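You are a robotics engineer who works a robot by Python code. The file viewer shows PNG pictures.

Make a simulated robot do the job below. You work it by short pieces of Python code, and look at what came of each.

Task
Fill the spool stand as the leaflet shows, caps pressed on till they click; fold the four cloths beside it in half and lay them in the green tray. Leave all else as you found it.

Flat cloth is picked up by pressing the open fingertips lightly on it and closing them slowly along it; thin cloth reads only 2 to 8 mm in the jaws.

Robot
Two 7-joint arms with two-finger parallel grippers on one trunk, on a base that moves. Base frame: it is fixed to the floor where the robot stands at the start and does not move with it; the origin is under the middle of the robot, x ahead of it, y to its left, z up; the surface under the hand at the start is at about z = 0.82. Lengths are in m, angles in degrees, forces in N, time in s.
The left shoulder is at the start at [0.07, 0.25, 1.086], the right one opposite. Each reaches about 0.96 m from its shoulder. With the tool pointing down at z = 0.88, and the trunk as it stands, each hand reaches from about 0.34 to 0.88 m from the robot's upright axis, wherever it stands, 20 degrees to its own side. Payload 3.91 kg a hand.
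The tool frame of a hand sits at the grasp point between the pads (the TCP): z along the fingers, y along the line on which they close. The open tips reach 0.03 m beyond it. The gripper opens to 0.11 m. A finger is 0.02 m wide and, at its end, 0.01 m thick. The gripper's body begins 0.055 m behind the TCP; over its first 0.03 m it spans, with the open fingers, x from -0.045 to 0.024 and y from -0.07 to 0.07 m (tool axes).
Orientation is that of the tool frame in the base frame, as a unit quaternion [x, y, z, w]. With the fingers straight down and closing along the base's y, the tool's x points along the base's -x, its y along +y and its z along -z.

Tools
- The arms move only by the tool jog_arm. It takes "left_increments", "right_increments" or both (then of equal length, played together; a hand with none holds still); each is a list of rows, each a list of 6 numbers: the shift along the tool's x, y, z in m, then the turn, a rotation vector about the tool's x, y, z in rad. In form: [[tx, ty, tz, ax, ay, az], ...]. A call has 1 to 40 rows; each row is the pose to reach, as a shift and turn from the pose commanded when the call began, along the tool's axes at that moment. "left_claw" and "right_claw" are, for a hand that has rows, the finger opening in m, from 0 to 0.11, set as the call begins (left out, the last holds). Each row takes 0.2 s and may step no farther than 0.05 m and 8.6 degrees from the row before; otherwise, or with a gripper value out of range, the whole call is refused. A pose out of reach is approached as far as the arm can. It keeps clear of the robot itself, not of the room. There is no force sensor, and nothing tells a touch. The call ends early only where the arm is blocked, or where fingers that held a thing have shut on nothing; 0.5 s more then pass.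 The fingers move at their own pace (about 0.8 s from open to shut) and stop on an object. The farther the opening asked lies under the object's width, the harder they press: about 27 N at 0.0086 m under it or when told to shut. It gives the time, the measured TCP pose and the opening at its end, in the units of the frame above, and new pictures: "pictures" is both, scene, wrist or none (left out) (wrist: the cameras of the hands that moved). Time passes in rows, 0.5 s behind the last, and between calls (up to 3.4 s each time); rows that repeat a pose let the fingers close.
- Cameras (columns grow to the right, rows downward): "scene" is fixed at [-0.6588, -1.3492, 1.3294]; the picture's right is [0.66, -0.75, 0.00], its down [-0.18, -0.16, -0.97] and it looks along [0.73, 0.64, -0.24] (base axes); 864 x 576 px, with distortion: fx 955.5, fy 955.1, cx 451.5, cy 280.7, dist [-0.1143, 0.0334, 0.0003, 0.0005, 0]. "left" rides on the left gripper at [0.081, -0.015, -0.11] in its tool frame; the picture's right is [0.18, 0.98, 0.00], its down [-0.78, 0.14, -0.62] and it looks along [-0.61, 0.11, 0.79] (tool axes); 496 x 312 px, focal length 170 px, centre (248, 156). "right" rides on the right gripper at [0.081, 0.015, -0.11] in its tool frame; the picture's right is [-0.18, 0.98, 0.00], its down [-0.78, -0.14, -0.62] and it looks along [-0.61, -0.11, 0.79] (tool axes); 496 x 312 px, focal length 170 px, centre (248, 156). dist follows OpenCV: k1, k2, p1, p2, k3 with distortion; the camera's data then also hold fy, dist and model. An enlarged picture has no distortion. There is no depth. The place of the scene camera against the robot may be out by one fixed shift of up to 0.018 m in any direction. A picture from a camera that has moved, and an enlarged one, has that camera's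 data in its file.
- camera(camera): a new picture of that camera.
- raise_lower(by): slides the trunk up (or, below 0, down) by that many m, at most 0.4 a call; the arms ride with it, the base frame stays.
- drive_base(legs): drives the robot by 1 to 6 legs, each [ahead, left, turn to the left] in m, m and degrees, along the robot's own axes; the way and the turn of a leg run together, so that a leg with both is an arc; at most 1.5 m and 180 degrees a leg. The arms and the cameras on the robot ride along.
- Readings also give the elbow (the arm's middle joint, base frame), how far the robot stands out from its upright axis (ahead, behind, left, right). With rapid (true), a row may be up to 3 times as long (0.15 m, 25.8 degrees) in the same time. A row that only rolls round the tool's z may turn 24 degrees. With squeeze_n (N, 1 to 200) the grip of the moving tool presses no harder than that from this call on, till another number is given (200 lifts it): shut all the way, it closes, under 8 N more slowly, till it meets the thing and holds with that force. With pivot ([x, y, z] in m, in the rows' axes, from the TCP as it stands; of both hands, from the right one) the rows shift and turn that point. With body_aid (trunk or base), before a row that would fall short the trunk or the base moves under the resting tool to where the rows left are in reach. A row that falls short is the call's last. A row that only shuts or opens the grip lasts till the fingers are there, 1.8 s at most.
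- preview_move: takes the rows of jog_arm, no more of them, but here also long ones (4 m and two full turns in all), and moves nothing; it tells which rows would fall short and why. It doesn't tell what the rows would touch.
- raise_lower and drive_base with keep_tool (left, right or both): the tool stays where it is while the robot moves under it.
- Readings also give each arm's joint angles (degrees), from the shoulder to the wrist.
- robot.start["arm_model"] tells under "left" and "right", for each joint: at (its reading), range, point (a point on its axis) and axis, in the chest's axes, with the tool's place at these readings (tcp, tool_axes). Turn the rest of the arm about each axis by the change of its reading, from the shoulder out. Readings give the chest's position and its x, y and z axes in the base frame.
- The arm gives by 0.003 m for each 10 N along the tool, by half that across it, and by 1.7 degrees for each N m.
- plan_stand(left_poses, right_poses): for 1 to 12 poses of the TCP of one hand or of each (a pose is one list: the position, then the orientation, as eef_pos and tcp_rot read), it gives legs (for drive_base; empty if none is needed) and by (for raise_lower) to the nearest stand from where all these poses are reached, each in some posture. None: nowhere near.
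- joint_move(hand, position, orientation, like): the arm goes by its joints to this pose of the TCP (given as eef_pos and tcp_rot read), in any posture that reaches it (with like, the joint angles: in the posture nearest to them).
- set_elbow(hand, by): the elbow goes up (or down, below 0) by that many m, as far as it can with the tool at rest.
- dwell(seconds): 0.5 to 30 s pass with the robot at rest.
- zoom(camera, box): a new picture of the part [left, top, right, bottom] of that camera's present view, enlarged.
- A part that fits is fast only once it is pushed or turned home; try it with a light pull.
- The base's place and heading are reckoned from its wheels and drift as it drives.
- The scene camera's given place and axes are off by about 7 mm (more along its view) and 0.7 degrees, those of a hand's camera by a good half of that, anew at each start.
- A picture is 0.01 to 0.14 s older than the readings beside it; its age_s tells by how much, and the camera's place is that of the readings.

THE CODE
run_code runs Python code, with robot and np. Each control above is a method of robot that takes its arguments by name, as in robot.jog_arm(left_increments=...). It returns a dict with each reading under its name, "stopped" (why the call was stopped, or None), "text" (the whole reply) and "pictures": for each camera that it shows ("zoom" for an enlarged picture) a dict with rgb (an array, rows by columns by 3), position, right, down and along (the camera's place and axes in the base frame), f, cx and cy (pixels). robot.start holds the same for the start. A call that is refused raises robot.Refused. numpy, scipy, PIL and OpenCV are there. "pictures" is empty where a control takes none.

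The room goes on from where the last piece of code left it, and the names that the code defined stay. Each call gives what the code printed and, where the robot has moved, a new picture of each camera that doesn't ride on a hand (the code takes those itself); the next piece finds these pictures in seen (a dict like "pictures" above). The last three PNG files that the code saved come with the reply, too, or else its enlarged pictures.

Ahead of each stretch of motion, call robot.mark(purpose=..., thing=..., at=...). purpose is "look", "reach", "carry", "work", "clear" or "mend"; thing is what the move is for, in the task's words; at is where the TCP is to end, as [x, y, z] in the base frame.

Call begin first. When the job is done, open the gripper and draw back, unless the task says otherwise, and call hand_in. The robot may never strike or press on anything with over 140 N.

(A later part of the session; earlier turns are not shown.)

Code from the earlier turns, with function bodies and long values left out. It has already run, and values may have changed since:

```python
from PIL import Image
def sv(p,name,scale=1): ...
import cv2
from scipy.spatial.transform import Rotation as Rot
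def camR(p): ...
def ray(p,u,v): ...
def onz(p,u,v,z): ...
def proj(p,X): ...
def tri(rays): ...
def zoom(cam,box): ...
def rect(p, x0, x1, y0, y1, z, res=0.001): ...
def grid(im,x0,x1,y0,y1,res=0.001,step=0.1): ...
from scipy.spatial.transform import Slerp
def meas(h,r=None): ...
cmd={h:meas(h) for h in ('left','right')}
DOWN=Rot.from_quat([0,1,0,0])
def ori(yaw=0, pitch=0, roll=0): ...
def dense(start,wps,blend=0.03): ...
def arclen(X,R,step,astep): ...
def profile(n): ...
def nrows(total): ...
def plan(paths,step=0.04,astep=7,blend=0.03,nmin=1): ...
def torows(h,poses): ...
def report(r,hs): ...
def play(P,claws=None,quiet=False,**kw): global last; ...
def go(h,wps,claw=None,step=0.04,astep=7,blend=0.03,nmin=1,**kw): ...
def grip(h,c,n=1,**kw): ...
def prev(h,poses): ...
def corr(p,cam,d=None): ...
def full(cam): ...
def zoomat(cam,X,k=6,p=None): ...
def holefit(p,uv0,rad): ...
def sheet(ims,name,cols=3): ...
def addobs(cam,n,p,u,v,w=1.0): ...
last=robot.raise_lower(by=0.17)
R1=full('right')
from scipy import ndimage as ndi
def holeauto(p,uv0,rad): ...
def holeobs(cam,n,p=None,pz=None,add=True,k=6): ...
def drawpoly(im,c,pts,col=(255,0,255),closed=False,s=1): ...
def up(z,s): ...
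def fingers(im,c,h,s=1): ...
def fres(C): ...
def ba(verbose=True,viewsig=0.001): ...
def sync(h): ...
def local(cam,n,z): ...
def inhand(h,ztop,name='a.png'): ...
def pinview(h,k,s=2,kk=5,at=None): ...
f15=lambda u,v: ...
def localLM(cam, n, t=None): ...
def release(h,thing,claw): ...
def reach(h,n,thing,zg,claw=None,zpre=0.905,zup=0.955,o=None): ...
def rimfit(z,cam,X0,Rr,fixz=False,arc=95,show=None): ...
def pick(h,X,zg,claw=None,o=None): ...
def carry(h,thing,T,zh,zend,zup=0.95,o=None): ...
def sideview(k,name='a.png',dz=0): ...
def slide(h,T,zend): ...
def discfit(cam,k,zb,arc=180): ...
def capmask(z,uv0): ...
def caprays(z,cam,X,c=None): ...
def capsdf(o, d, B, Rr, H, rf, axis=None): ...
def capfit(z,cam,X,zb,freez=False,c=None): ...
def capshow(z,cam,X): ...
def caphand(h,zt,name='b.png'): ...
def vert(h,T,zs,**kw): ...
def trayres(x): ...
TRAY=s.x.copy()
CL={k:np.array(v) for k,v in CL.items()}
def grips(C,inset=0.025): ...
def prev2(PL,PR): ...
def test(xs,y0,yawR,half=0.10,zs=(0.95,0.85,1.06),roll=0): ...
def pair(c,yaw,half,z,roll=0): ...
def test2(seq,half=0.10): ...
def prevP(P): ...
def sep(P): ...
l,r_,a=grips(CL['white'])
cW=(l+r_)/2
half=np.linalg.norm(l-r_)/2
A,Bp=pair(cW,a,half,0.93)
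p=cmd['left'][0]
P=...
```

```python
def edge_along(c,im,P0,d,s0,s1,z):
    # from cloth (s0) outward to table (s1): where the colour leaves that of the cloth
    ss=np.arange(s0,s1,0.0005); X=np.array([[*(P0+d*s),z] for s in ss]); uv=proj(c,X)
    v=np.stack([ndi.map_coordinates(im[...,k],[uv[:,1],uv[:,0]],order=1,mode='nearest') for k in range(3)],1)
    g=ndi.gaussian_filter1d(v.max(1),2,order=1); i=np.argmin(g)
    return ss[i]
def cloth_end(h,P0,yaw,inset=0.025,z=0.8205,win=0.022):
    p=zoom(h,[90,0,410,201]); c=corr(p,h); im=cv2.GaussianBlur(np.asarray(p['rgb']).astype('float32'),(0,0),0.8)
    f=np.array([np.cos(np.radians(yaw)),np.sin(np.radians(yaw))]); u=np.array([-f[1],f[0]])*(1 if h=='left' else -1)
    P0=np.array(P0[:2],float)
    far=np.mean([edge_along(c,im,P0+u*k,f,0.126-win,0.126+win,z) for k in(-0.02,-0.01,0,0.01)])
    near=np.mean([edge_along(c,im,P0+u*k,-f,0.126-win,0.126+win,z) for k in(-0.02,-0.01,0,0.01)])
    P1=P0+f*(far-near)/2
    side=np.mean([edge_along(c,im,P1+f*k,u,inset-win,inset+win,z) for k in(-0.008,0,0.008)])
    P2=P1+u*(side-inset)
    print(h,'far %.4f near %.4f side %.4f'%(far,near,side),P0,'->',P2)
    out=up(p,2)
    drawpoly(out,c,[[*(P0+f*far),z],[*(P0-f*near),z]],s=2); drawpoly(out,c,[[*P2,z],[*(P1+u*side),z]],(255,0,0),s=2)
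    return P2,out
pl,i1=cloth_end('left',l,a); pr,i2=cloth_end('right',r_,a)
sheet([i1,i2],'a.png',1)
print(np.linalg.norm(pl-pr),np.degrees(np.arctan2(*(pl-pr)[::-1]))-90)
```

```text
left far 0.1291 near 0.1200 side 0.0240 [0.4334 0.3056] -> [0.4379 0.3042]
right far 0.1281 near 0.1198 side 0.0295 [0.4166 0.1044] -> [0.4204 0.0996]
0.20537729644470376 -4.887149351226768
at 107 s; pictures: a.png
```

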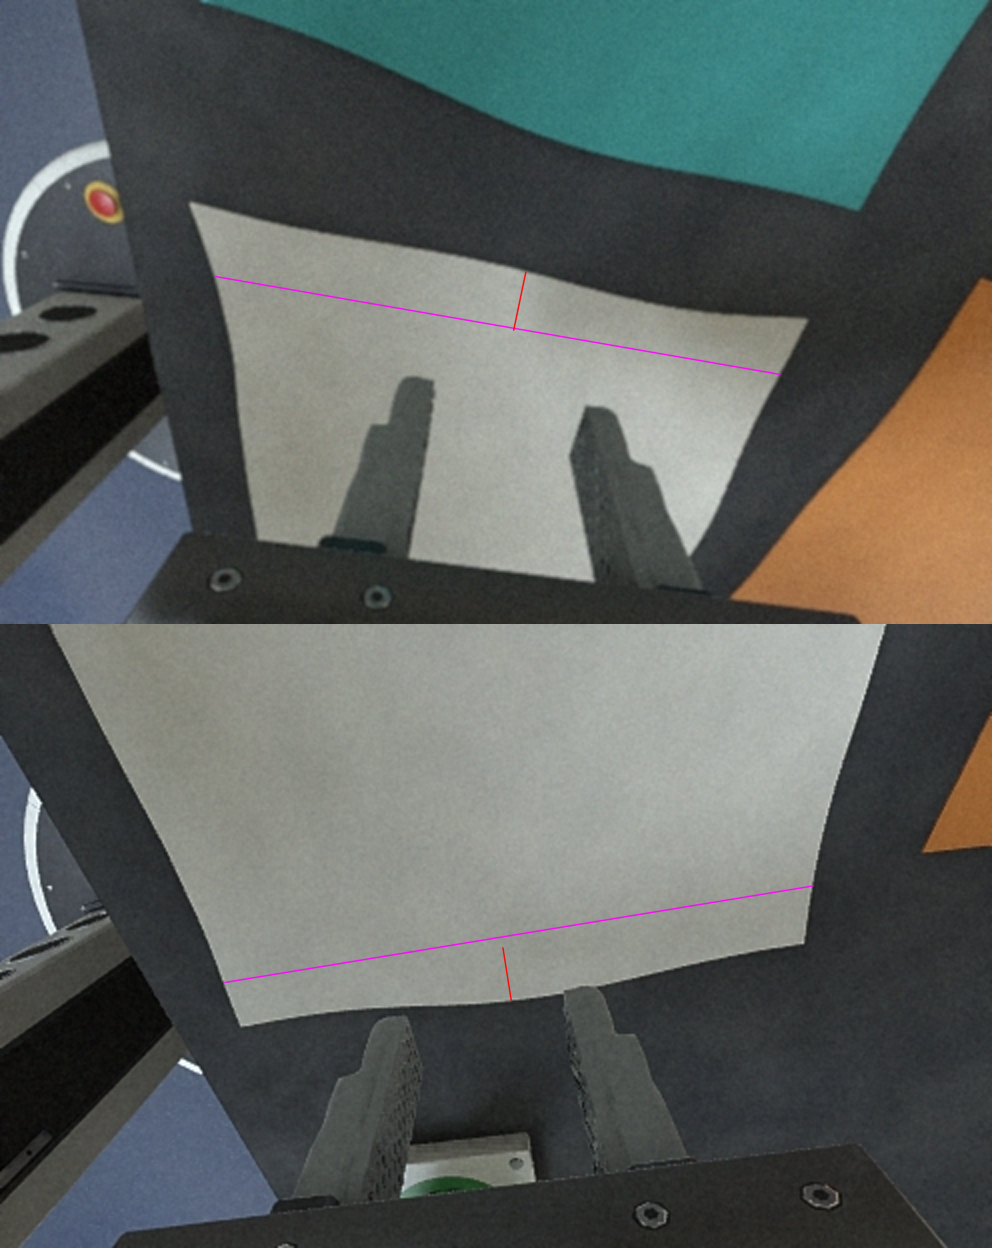

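```python
def R_of(yaw,roll=0): return Rot.from_euler('z',yaw,degrees=True)*Rot.from_euler('y',roll,degrees=True)*ori(-90)
def touchdown(pl,pr,yaw,zl,zr):
    P={}
    for h,X,ze in(('left',pl,zl),('right',pr,zr)):
        p0,R0_=cmd[h]; off=meas(h)[0]-p0; X=np.array(X)-off[:2]*0.7
        zs=[p0[2]+(ze+0.012-p0[2])*s for s in(0.25,0.6,0.85,1)]+[ze+0.006,ze+0.002,ze]
        w=[0.4,0.8,1,1,1,1,1]; sl=Slerp([0,1],Rot.concatenate([R0_,R_of(yaw)]))
        P[h]=[(np.array([*(p0[:2]+(X-p0[:2])*k),z]),sl(k)) for z,k in zip(zs,w)]
    return play(P)
yawW=-4.9
r=touchdown(pl,pr,yawW,0.849,0.8495)
def clothview(X,name='a.png',k=4):
    z=zoomat('scene',X,k=k); sv(z,name,1.5); return z
clothview([*cW,0.85])
sheet([up(zoom(h,[168,80,328,181]),1.5) for h in('left','right')],'b.png',2)
```

```text
left at [0.4383 0.3044 0.8531] err mm [-0.1  0.5  4.1] rot err [ 0.15 -0.33  0.12] gap 0.0451 elbow [0.2611, 0.596, 1.1912] q [72.2, 62.4, -104.9, 119.1, 65.9, -68.0, -32.1]
right at [0.4202 0.1003 0.851 ] err mm [-0.5  0.4  1.5] rot err [ 0.16 -0.01 -0.13] gap 0.0447 elbow [0.4539, -0.2551, 1.145] q [74.6, 3.5, -107.2, 97.7, -108.5, 74.7, 14.1]
t 109.0 stopped None chest [0.0028, 0.0016, 1.2571]
at 109 s; pictures: scene, a.png, b.png
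```

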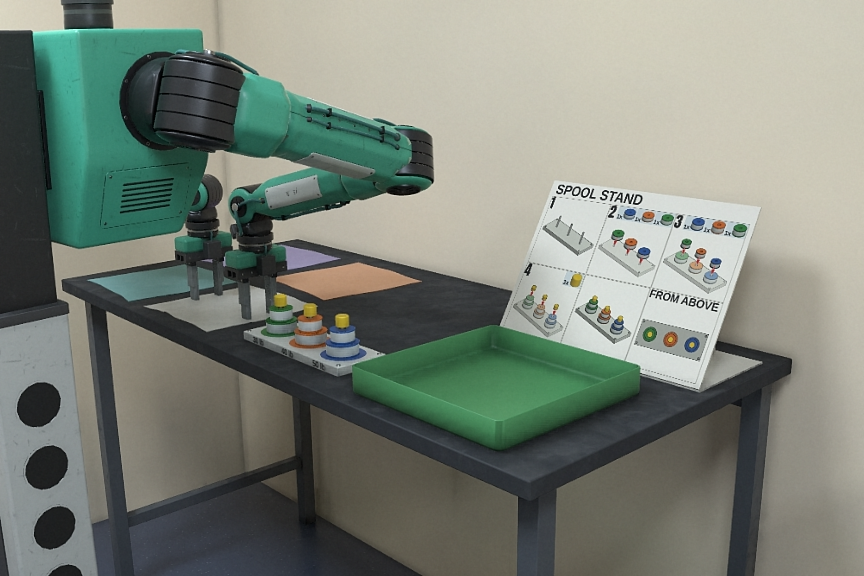

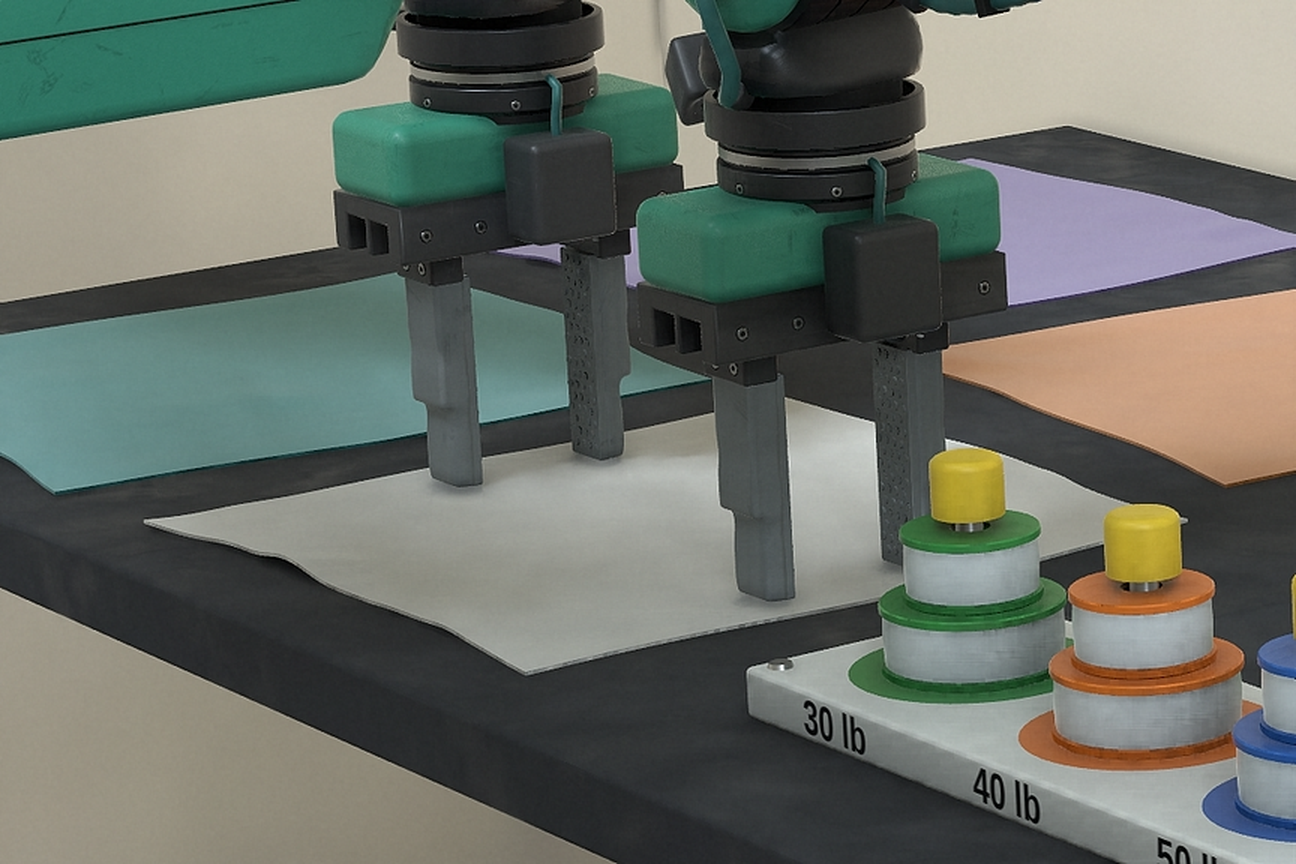

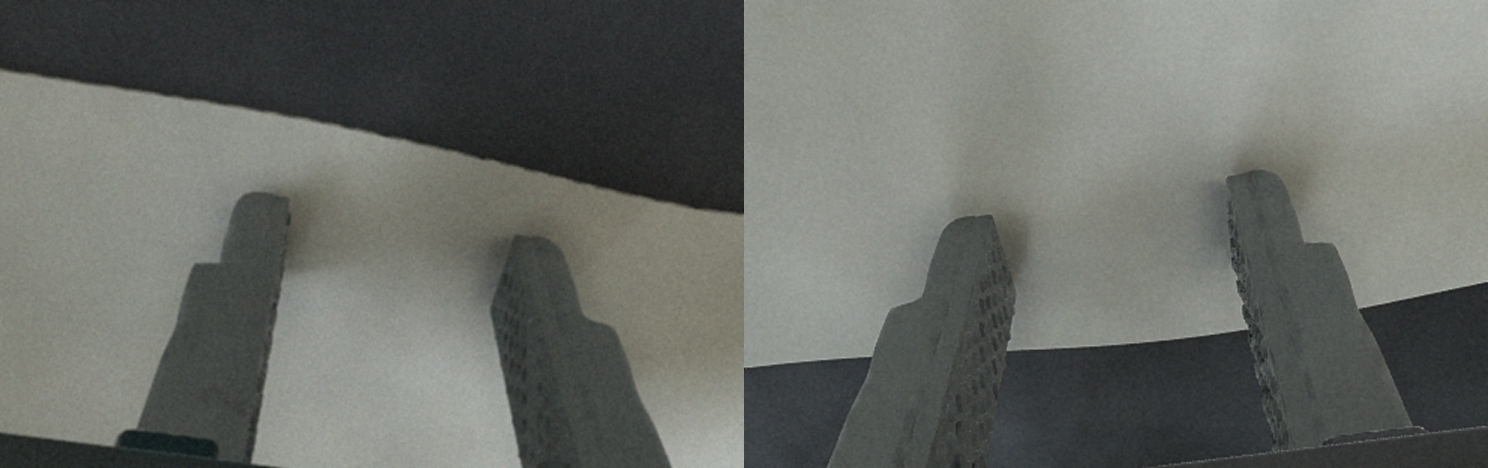

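```python
def hold2(dz=(0,0),n=1): return {h:[(cmd[h][0]+[0,0,d],cmd[h][1])]*n for h,d in zip(('left','right'),dz)}
robot.mark(purpose='work',thing='white cloth',at=[*pl,0.852])
r=play(hold2((0.0015,0),n=6),{'left':0.0,'right':0.0},squeeze_n=7.5)
clothview([*cW,0.85])
sheet([up(zoom(h,[168,80,328,181]),1.5) for h in('left','right')],'b.png',2)
```

```text
left at [0.439  0.3039 0.8528] err mm [ 0.6 -0.   2.3] rot err [ 0.06 -0.41  0.12] gap 0.0264 elbow [0.2609, 0.596, 1.19] q [72.1, 62.4, -104.8, 119.2, 65.8, -68.0, -32.0]
right at [0.42   0.1005 0.851 ] err mm [-0.7  0.6  1.5] rot err [ 0.    0.   -0.04] gap 0.026 elbow [0.455, -0.2549, 1.1449] q [74.6, 3.4, -107.2, 97.8, -108.5, 74.8, 14.1]
t 110.7 stopped None chest [0.0038, 0.0018, 1.2569]
at 111 s; pictures: scene, a.png, b.png
```

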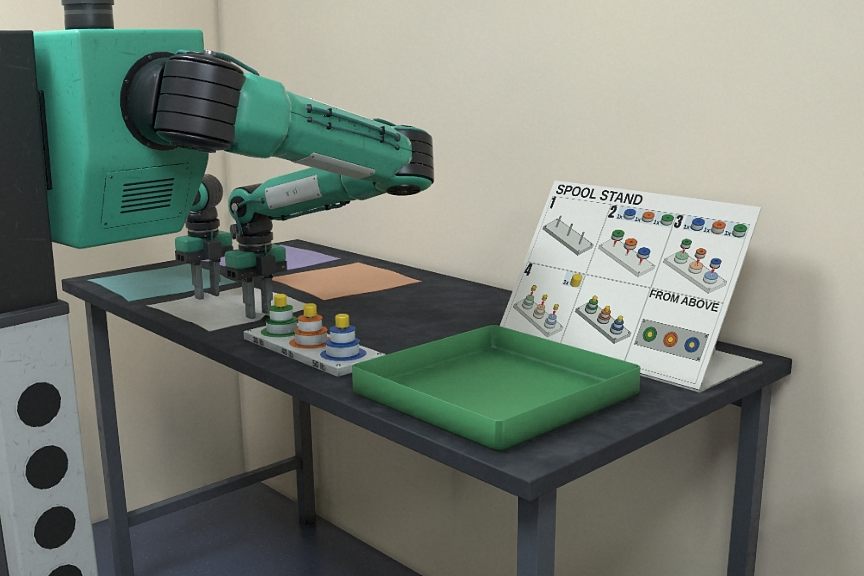

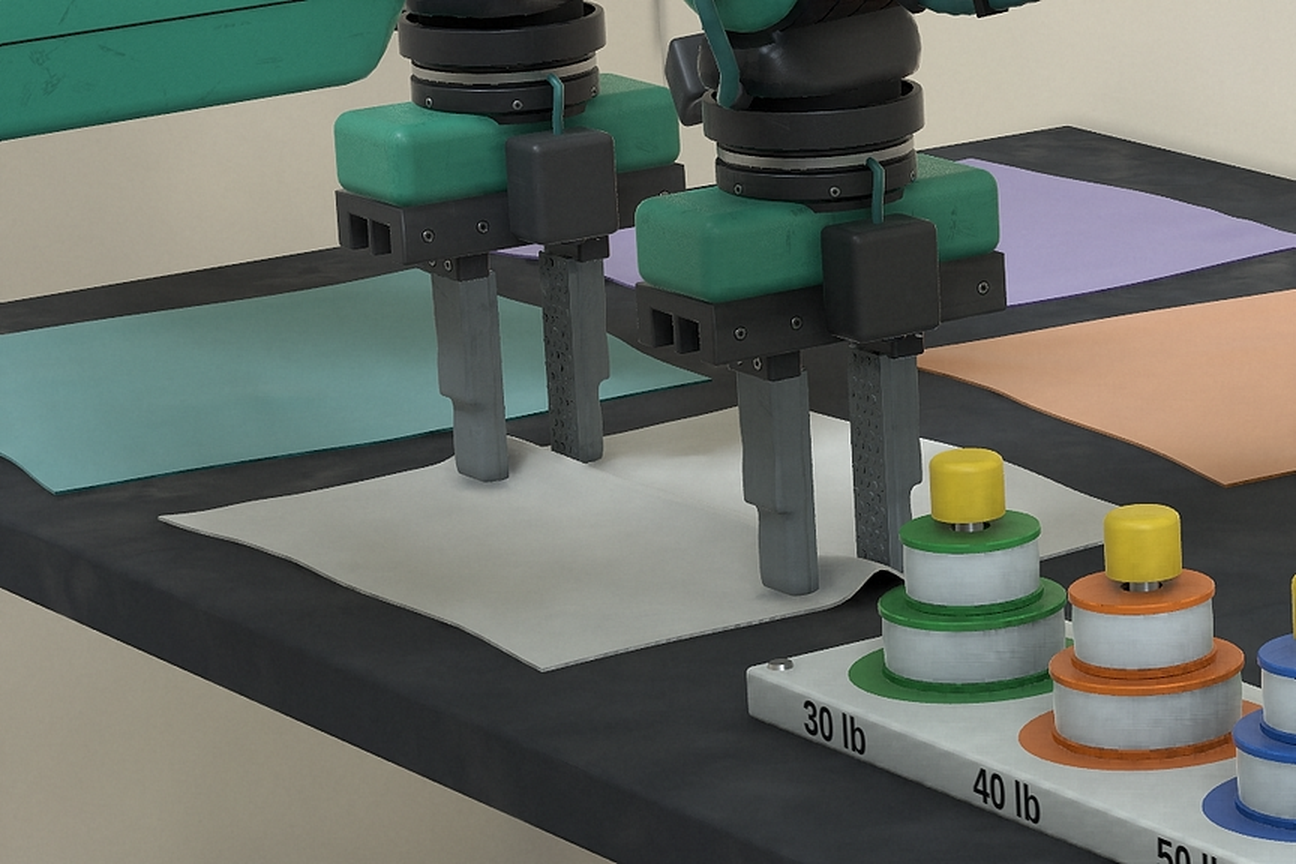

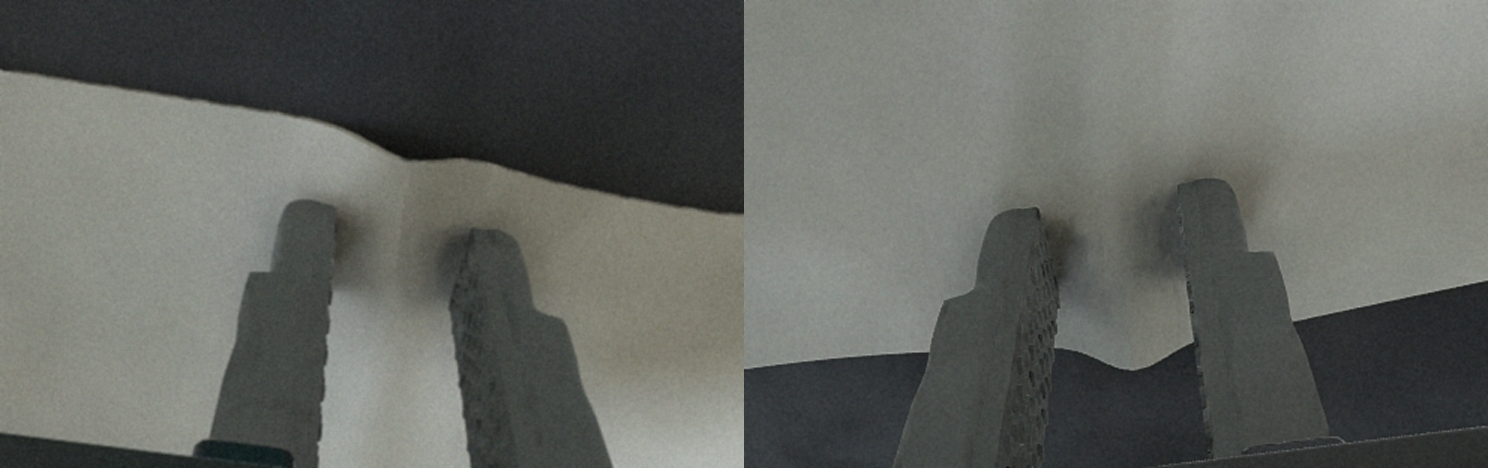

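```python
r=play(hold2(n=2),{'left':0.0,'right':0.0},squeeze_n=20)
clothview([*cW,0.85])
sheet([up(zoom(h,[168,80,328,181]),1.5) for h in('left','right')],'b.png',2)
```

```text
left at [0.4385 0.304  0.8529] err mm [0.1 0.1 2.4] rot err [ 0.23 -0.42 -0.04] gap 0.0024 elbow [0.2609, 0.596, 1.19] q [72.1, 62.4, -104.8, 119.3, 65.7, -68.2, -32.2]
right at [0.4204 0.1004 0.8511] err mm [-0.3  0.5  1.6] rot err [ 0.16 -0.01 -0.04] gap 0.0026 elbow [0.4539, -0.255, 1.1449] q [74.6, 3.5, -107.2, 97.8, -108.5, 74.8, 14.0]
t 111.9 stopped None chest [0.0036, 0.0015, 1.2569]
at 112 s; pictures: scene, a.png, b.png
```

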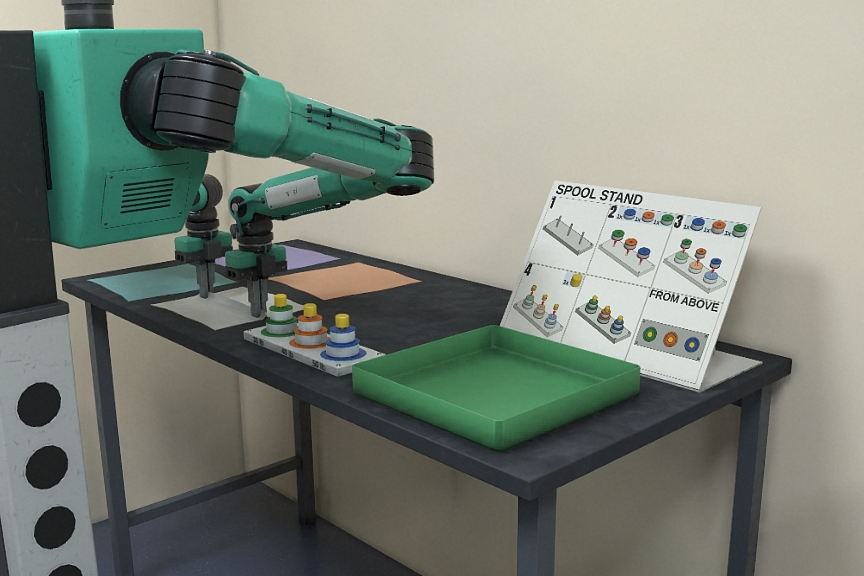

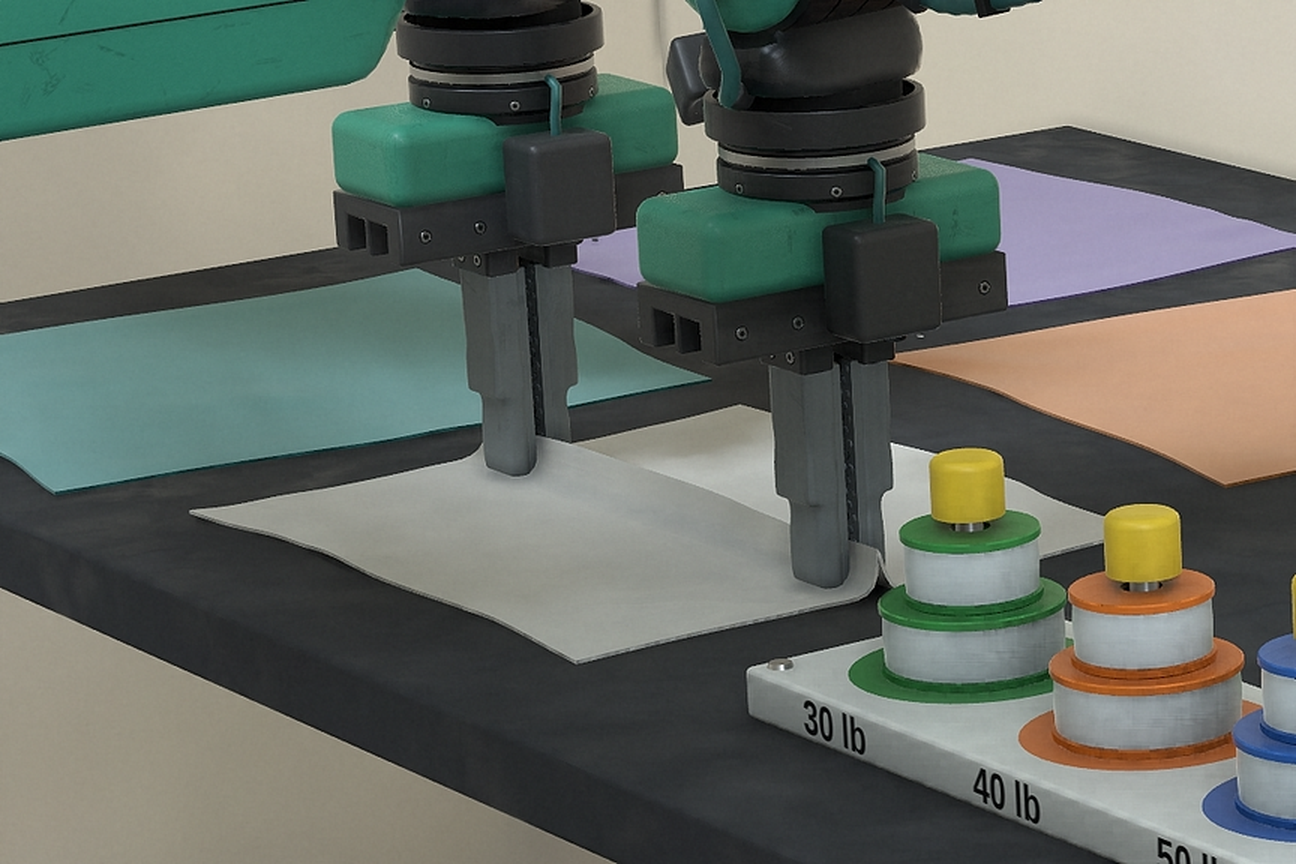

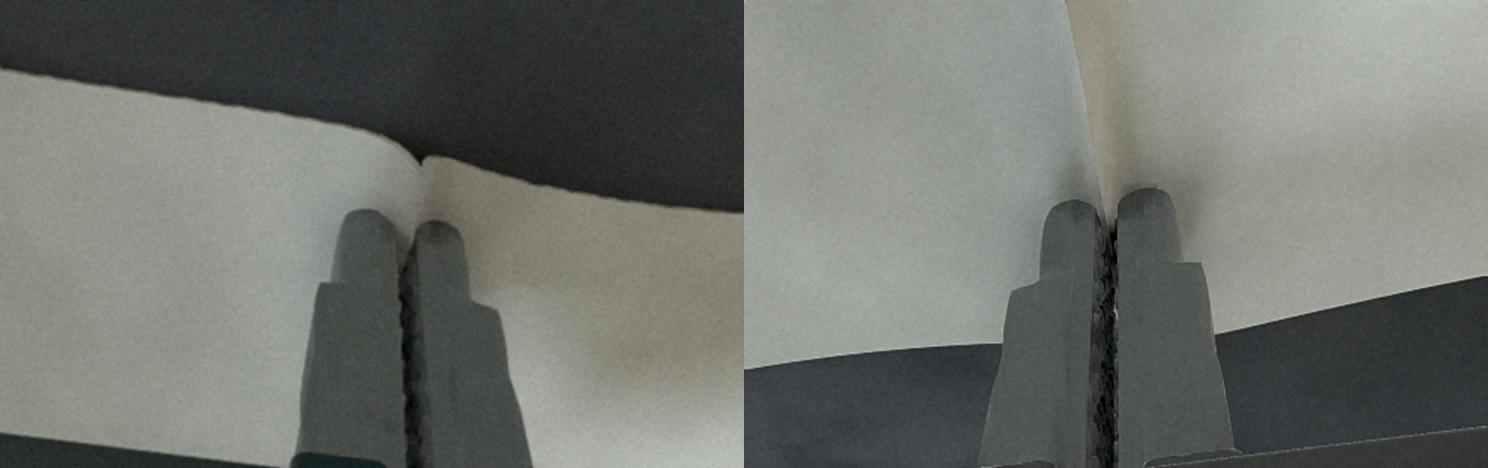

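```python
def lift2(dz,step=0.025,**kw):
    n=nrows(dz/step); s=profile(n)[0]; s=np.concatenate([[0.004/dz],s])
    return play({h:[(cmd[h][0]+[0,0,dz*k],cmd[h][1]) for k in s] for h in('left','right')},**kw)
robot.mark(purpose='work',thing='white cloth',at=[*pl,1.06])
r=lift2(0.21)
clothview([*cW,0.96])
sheet([up(full(h),1.5) for h in('left','right')],'b.png',2)
```

```text
left at [0.4381 0.304  1.061 ] err mm [-0.3  0.1  0.5] rot err [-0.32  0.01 -0.04] gap 0.0026 elbow [0.2351, 0.615, 1.2628] q [92.4, 68.6, -93.4, 129.1, 90.0, -88.3, -34.4]
right at [0.4197 0.0998 1.0592] err mm [-1.  -0.1 -0.3] rot err [ 0.25  0.07 -0.04] gap 0.0024 elbow [0.47, -0.2701, 1.2609] q [90.7, 5.7, -91.5, 107.2, -90.0, 88.1, 16.5]
t 114.6 stopped None chest [0.0042, 0.0021, 1.2564]
at 115 s; pictures: scene, a.png, b.png
```

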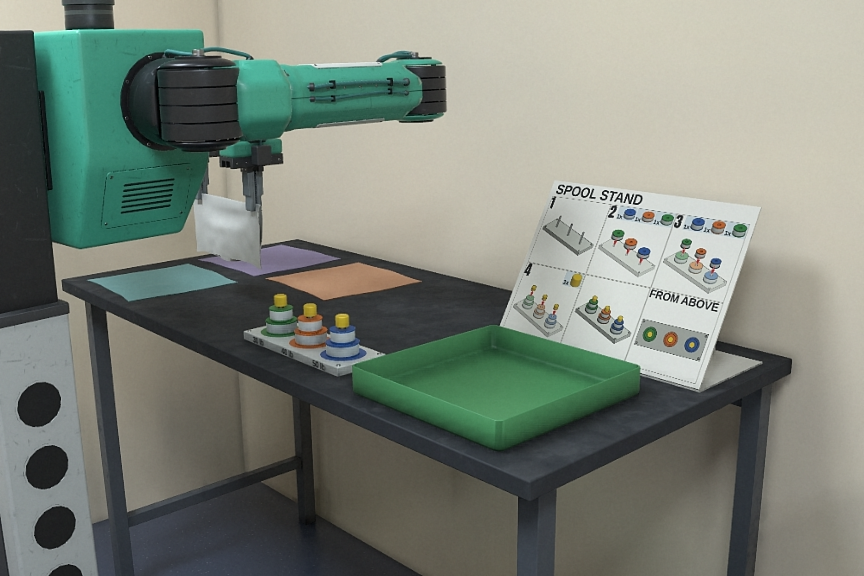

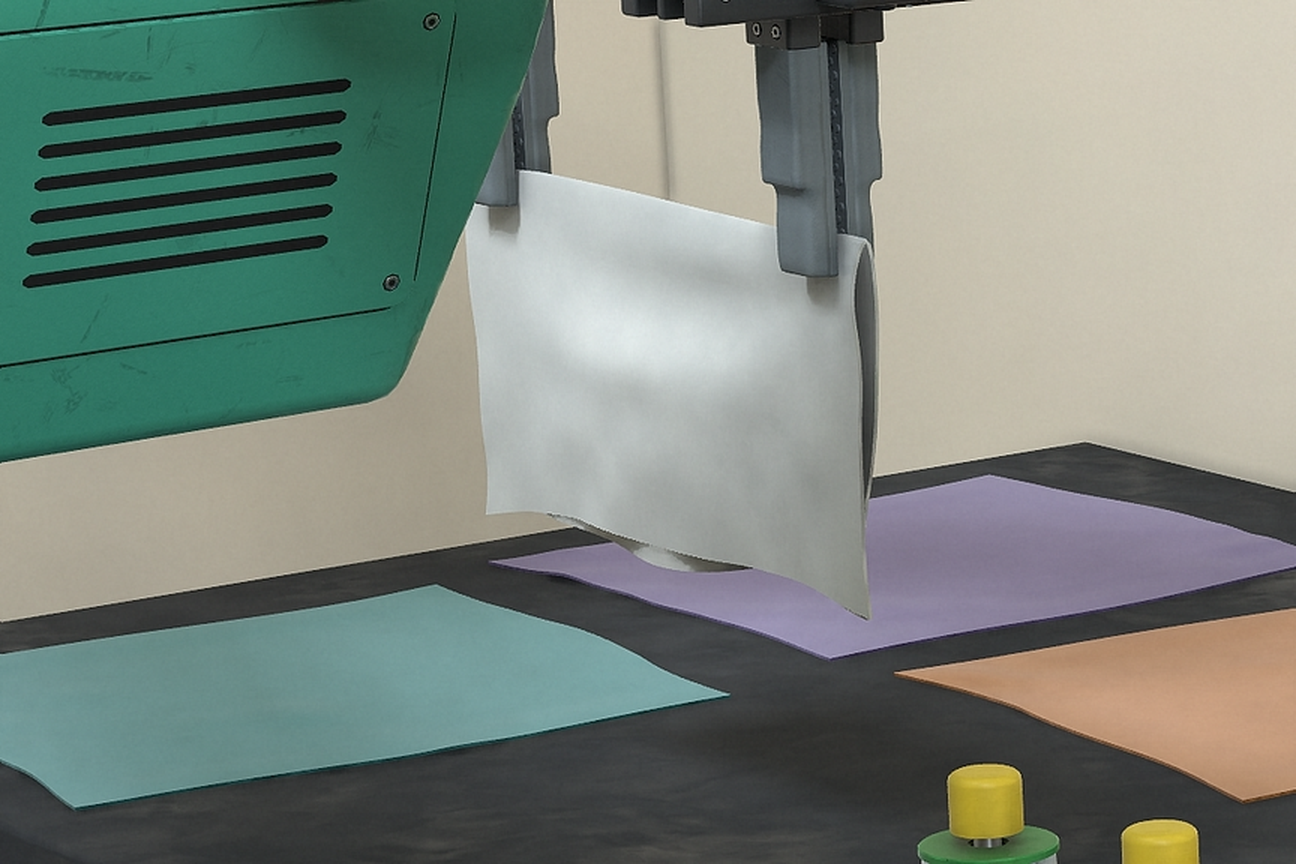

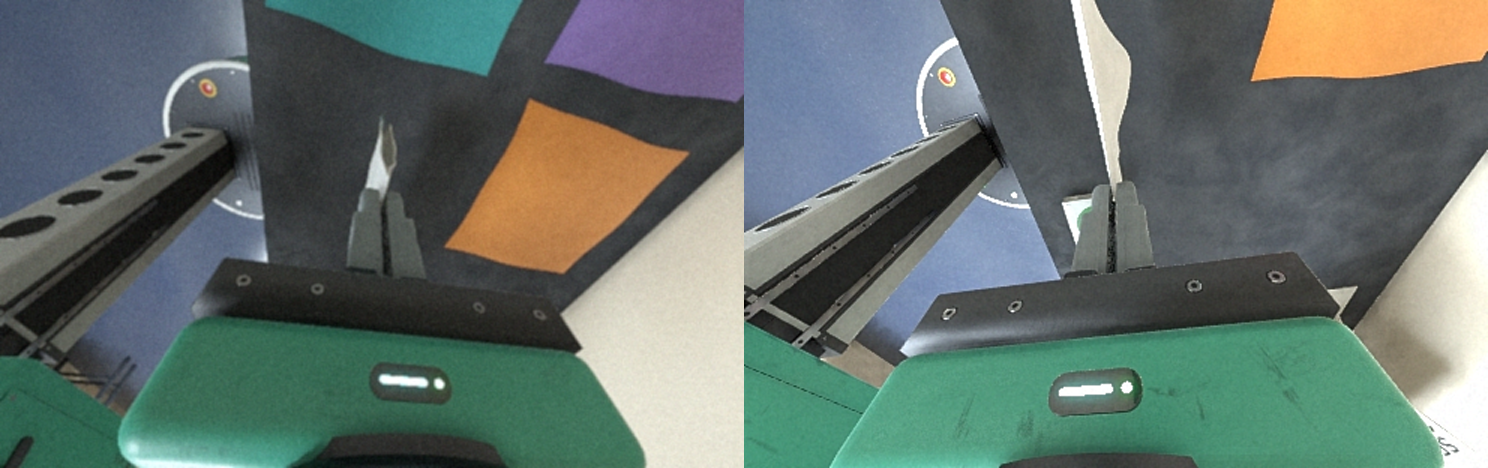

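```python
print('brown thing',onz(corr(R1,'right'),40,182,0),onz(corr(R1,'right'),0,185,0))
def frame_of():
    l,r_=cmd['left'][0],cmd['right'][0]; d=l-r_
    return (l+r_)/2,np.degrees(np.arctan2(d[1],d[0]))-90
def rigid(seq):
    # both hands as one body: seq of (centre xyz, yaw, roll) about the present pair
    c0,y0=frame_of(); F0=Rot.from_euler('z',y0,degrees=True)*Rot.from_euler('y',ROLL[0],degrees=True)
    P={'left':[],'right':[]}
    for c,yaw,roll in seq:
        D=Rot.from_euler('z',yaw,degrees=True)*Rot.from_euler('y',roll,degrees=True)*F0.inv()
        for h in P: P[h].append((np.array(c)+D.apply(cmd[h][0]-c0),D*cmd[h][1]))
    return P
ROLL=[0.0]
def carryseq(wps,yaw,step=0.035,blend=0.08):
    c0,y0=frame_of()
    X,_=dense((c0,DOWN),[(w,DOWN) for w in wps],blend)
    L=np.concatenate([[0],np.cumsum(np.linalg.norm(np.diff(X,axis=0),axis=1))])
    n=int(np.ceil(L[-1]/step))+2
    v=np.ones(n); v[0]=0.3; v[1]=0.7; v[-1]=0.3; v[-2]=0.7; s=np.cumsum(v)/v.sum()
    return [(np.array([np.interp(k*L[-1],L,X[:,j]) for j in range(3)]),y0+(yaw-y0)*k,0) for k in s]
P=rigid(carryseq([[0.59,-0.19,1.05]],-5.0))
if prevP(P):
    robot.mark(purpose='carry',thing='white cloth',at=[0.42,-0.41,0.865])
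    r=play(P)
    clothview([0.59,-0.19,0.96])
```

```text
brown thing [ 1.3919 -2.7259  0.    ] [ 1.3525 -3.2255  0.    ]
every row is in reach
left at [ 0.5986 -0.0874  1.0507] err mm [-0.3  0.6  0.2] rot err [-0.01 -0.16 -0.03] gap 0.0026 elbow [0.4699, 0.264, 1.257] q [90.2, 4.8, -92.3, 78.7, 90.3, -87.6, -21.1]
right at [ 0.58   -0.2924  1.0477] err mm [-1.1 -0.4 -1.8] rot err [ 0.32 -0.01 -0.03] gap 0.0024 elbow [0.3212, -0.5621, 1.2579] q [90.5, 54.0, -93.0, 104.0, -90.4, 87.1, -35.1]
t 119.0 stopped None chest [0.0057, -0.0015, 1.2561]
at 119 s; pictures: scene, a.png
```

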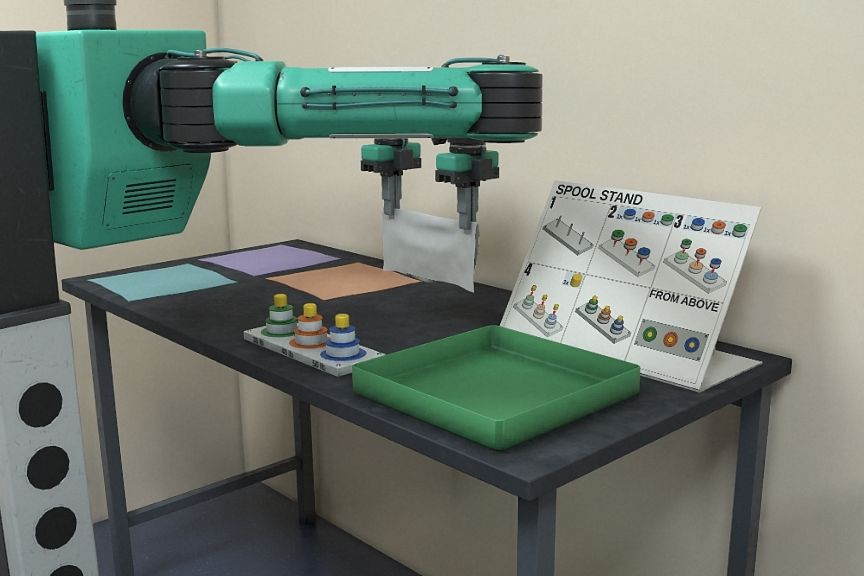

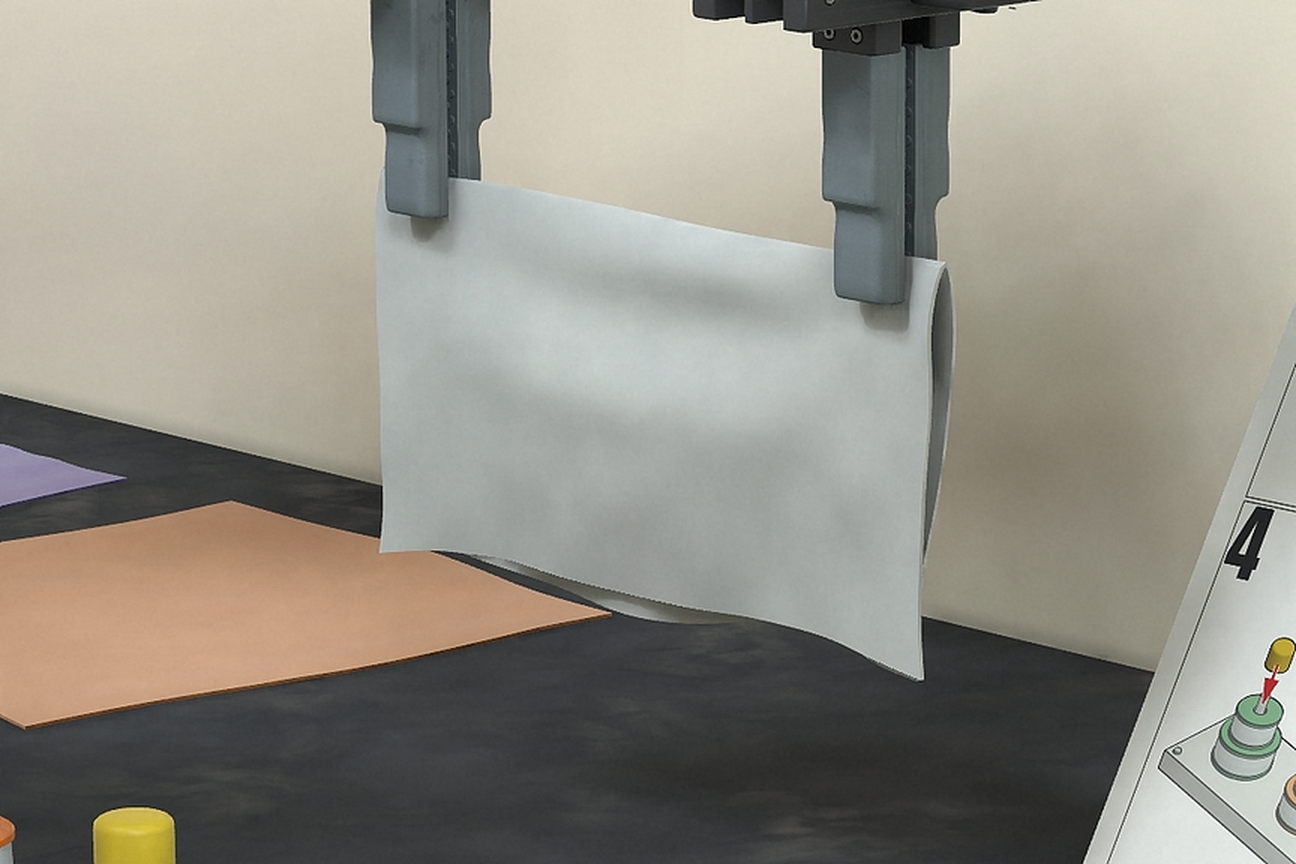

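```python
def traypts(T,z=0.8596,inset=0.0):
    c,s=np.cos(T[2]),np.sin(T[2]); ax=np.array([c,s]); ay=np.array([-s,c])
    return [[*(T[:2]+ax*i*(T[3]/2-inset)+ay*j*(T[4]/2-inset)),z] for i,j in((1,1),(1,-1),(-1,-1),(-1,1))]
def trayov(h,T=None,s=2):
    p=full(h); im=up(p,s); drawpoly(im,corr(p,h),traypts(TRAY if T is None else T),closed=True,s=s); return im
i0=trayov('right')
def drive(legs):
    global last
    off={h:(cmd[h][0]-meas(h)[0],cmd[h][1]*meas(h)[1].inv()) for h in cmd}
    last=robot.drive_base(legs=legs)
    for h in cmd:
        p,R=meas(h); cmd[h]=(p+off[h][0],off[h][1]*R)
    print('base',last['robot x, y, heading']); report(last,cmd)
    if last['stopped']: print(last['text'])
    return last
r=drive([[-0.10,-0.32,0]])
sheet([i0,trayov('right'),trayov('left')],'b.png',2)
z=zoomat('scene',meas('left')[0]*0.5+meas('right')[0]*0.5-[0,0,0.06],k=4); im=up(z,1.5)
for h in cmd: fingers(im,corr(z,'scene'),h,1.5)
Image.fromarray(im).save('a.png')
```

```text
base [-0.0984, -0.32, 0.2]
left at [ 0.4986 -0.4056  1.0504] err mm [-0.3  0.6  0.2] rot err [-0.01 -0.16 -0.03] gap 0.0026 elbow [0.3699, -0.0541, 1.2569] q [90.3, 4.8, -92.3, 78.7, 90.3, -87.6, -21.1]
right at [ 0.4802 -0.6104  1.0478] err mm [-1.1 -0.4 -1.8] rot err [ 0.32 -0.01 -0.03] gap 0.0024 elbow [0.2218, -0.8801, 1.2579] q [90.5, 53.9, -92.9, 103.9, -90.4, 87.1, -35.2]
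t 122.3 stopped None chest [-0.0946, -0.3202, 1.2562]
at 123 s; pictures: scene, b.png, a.png
```

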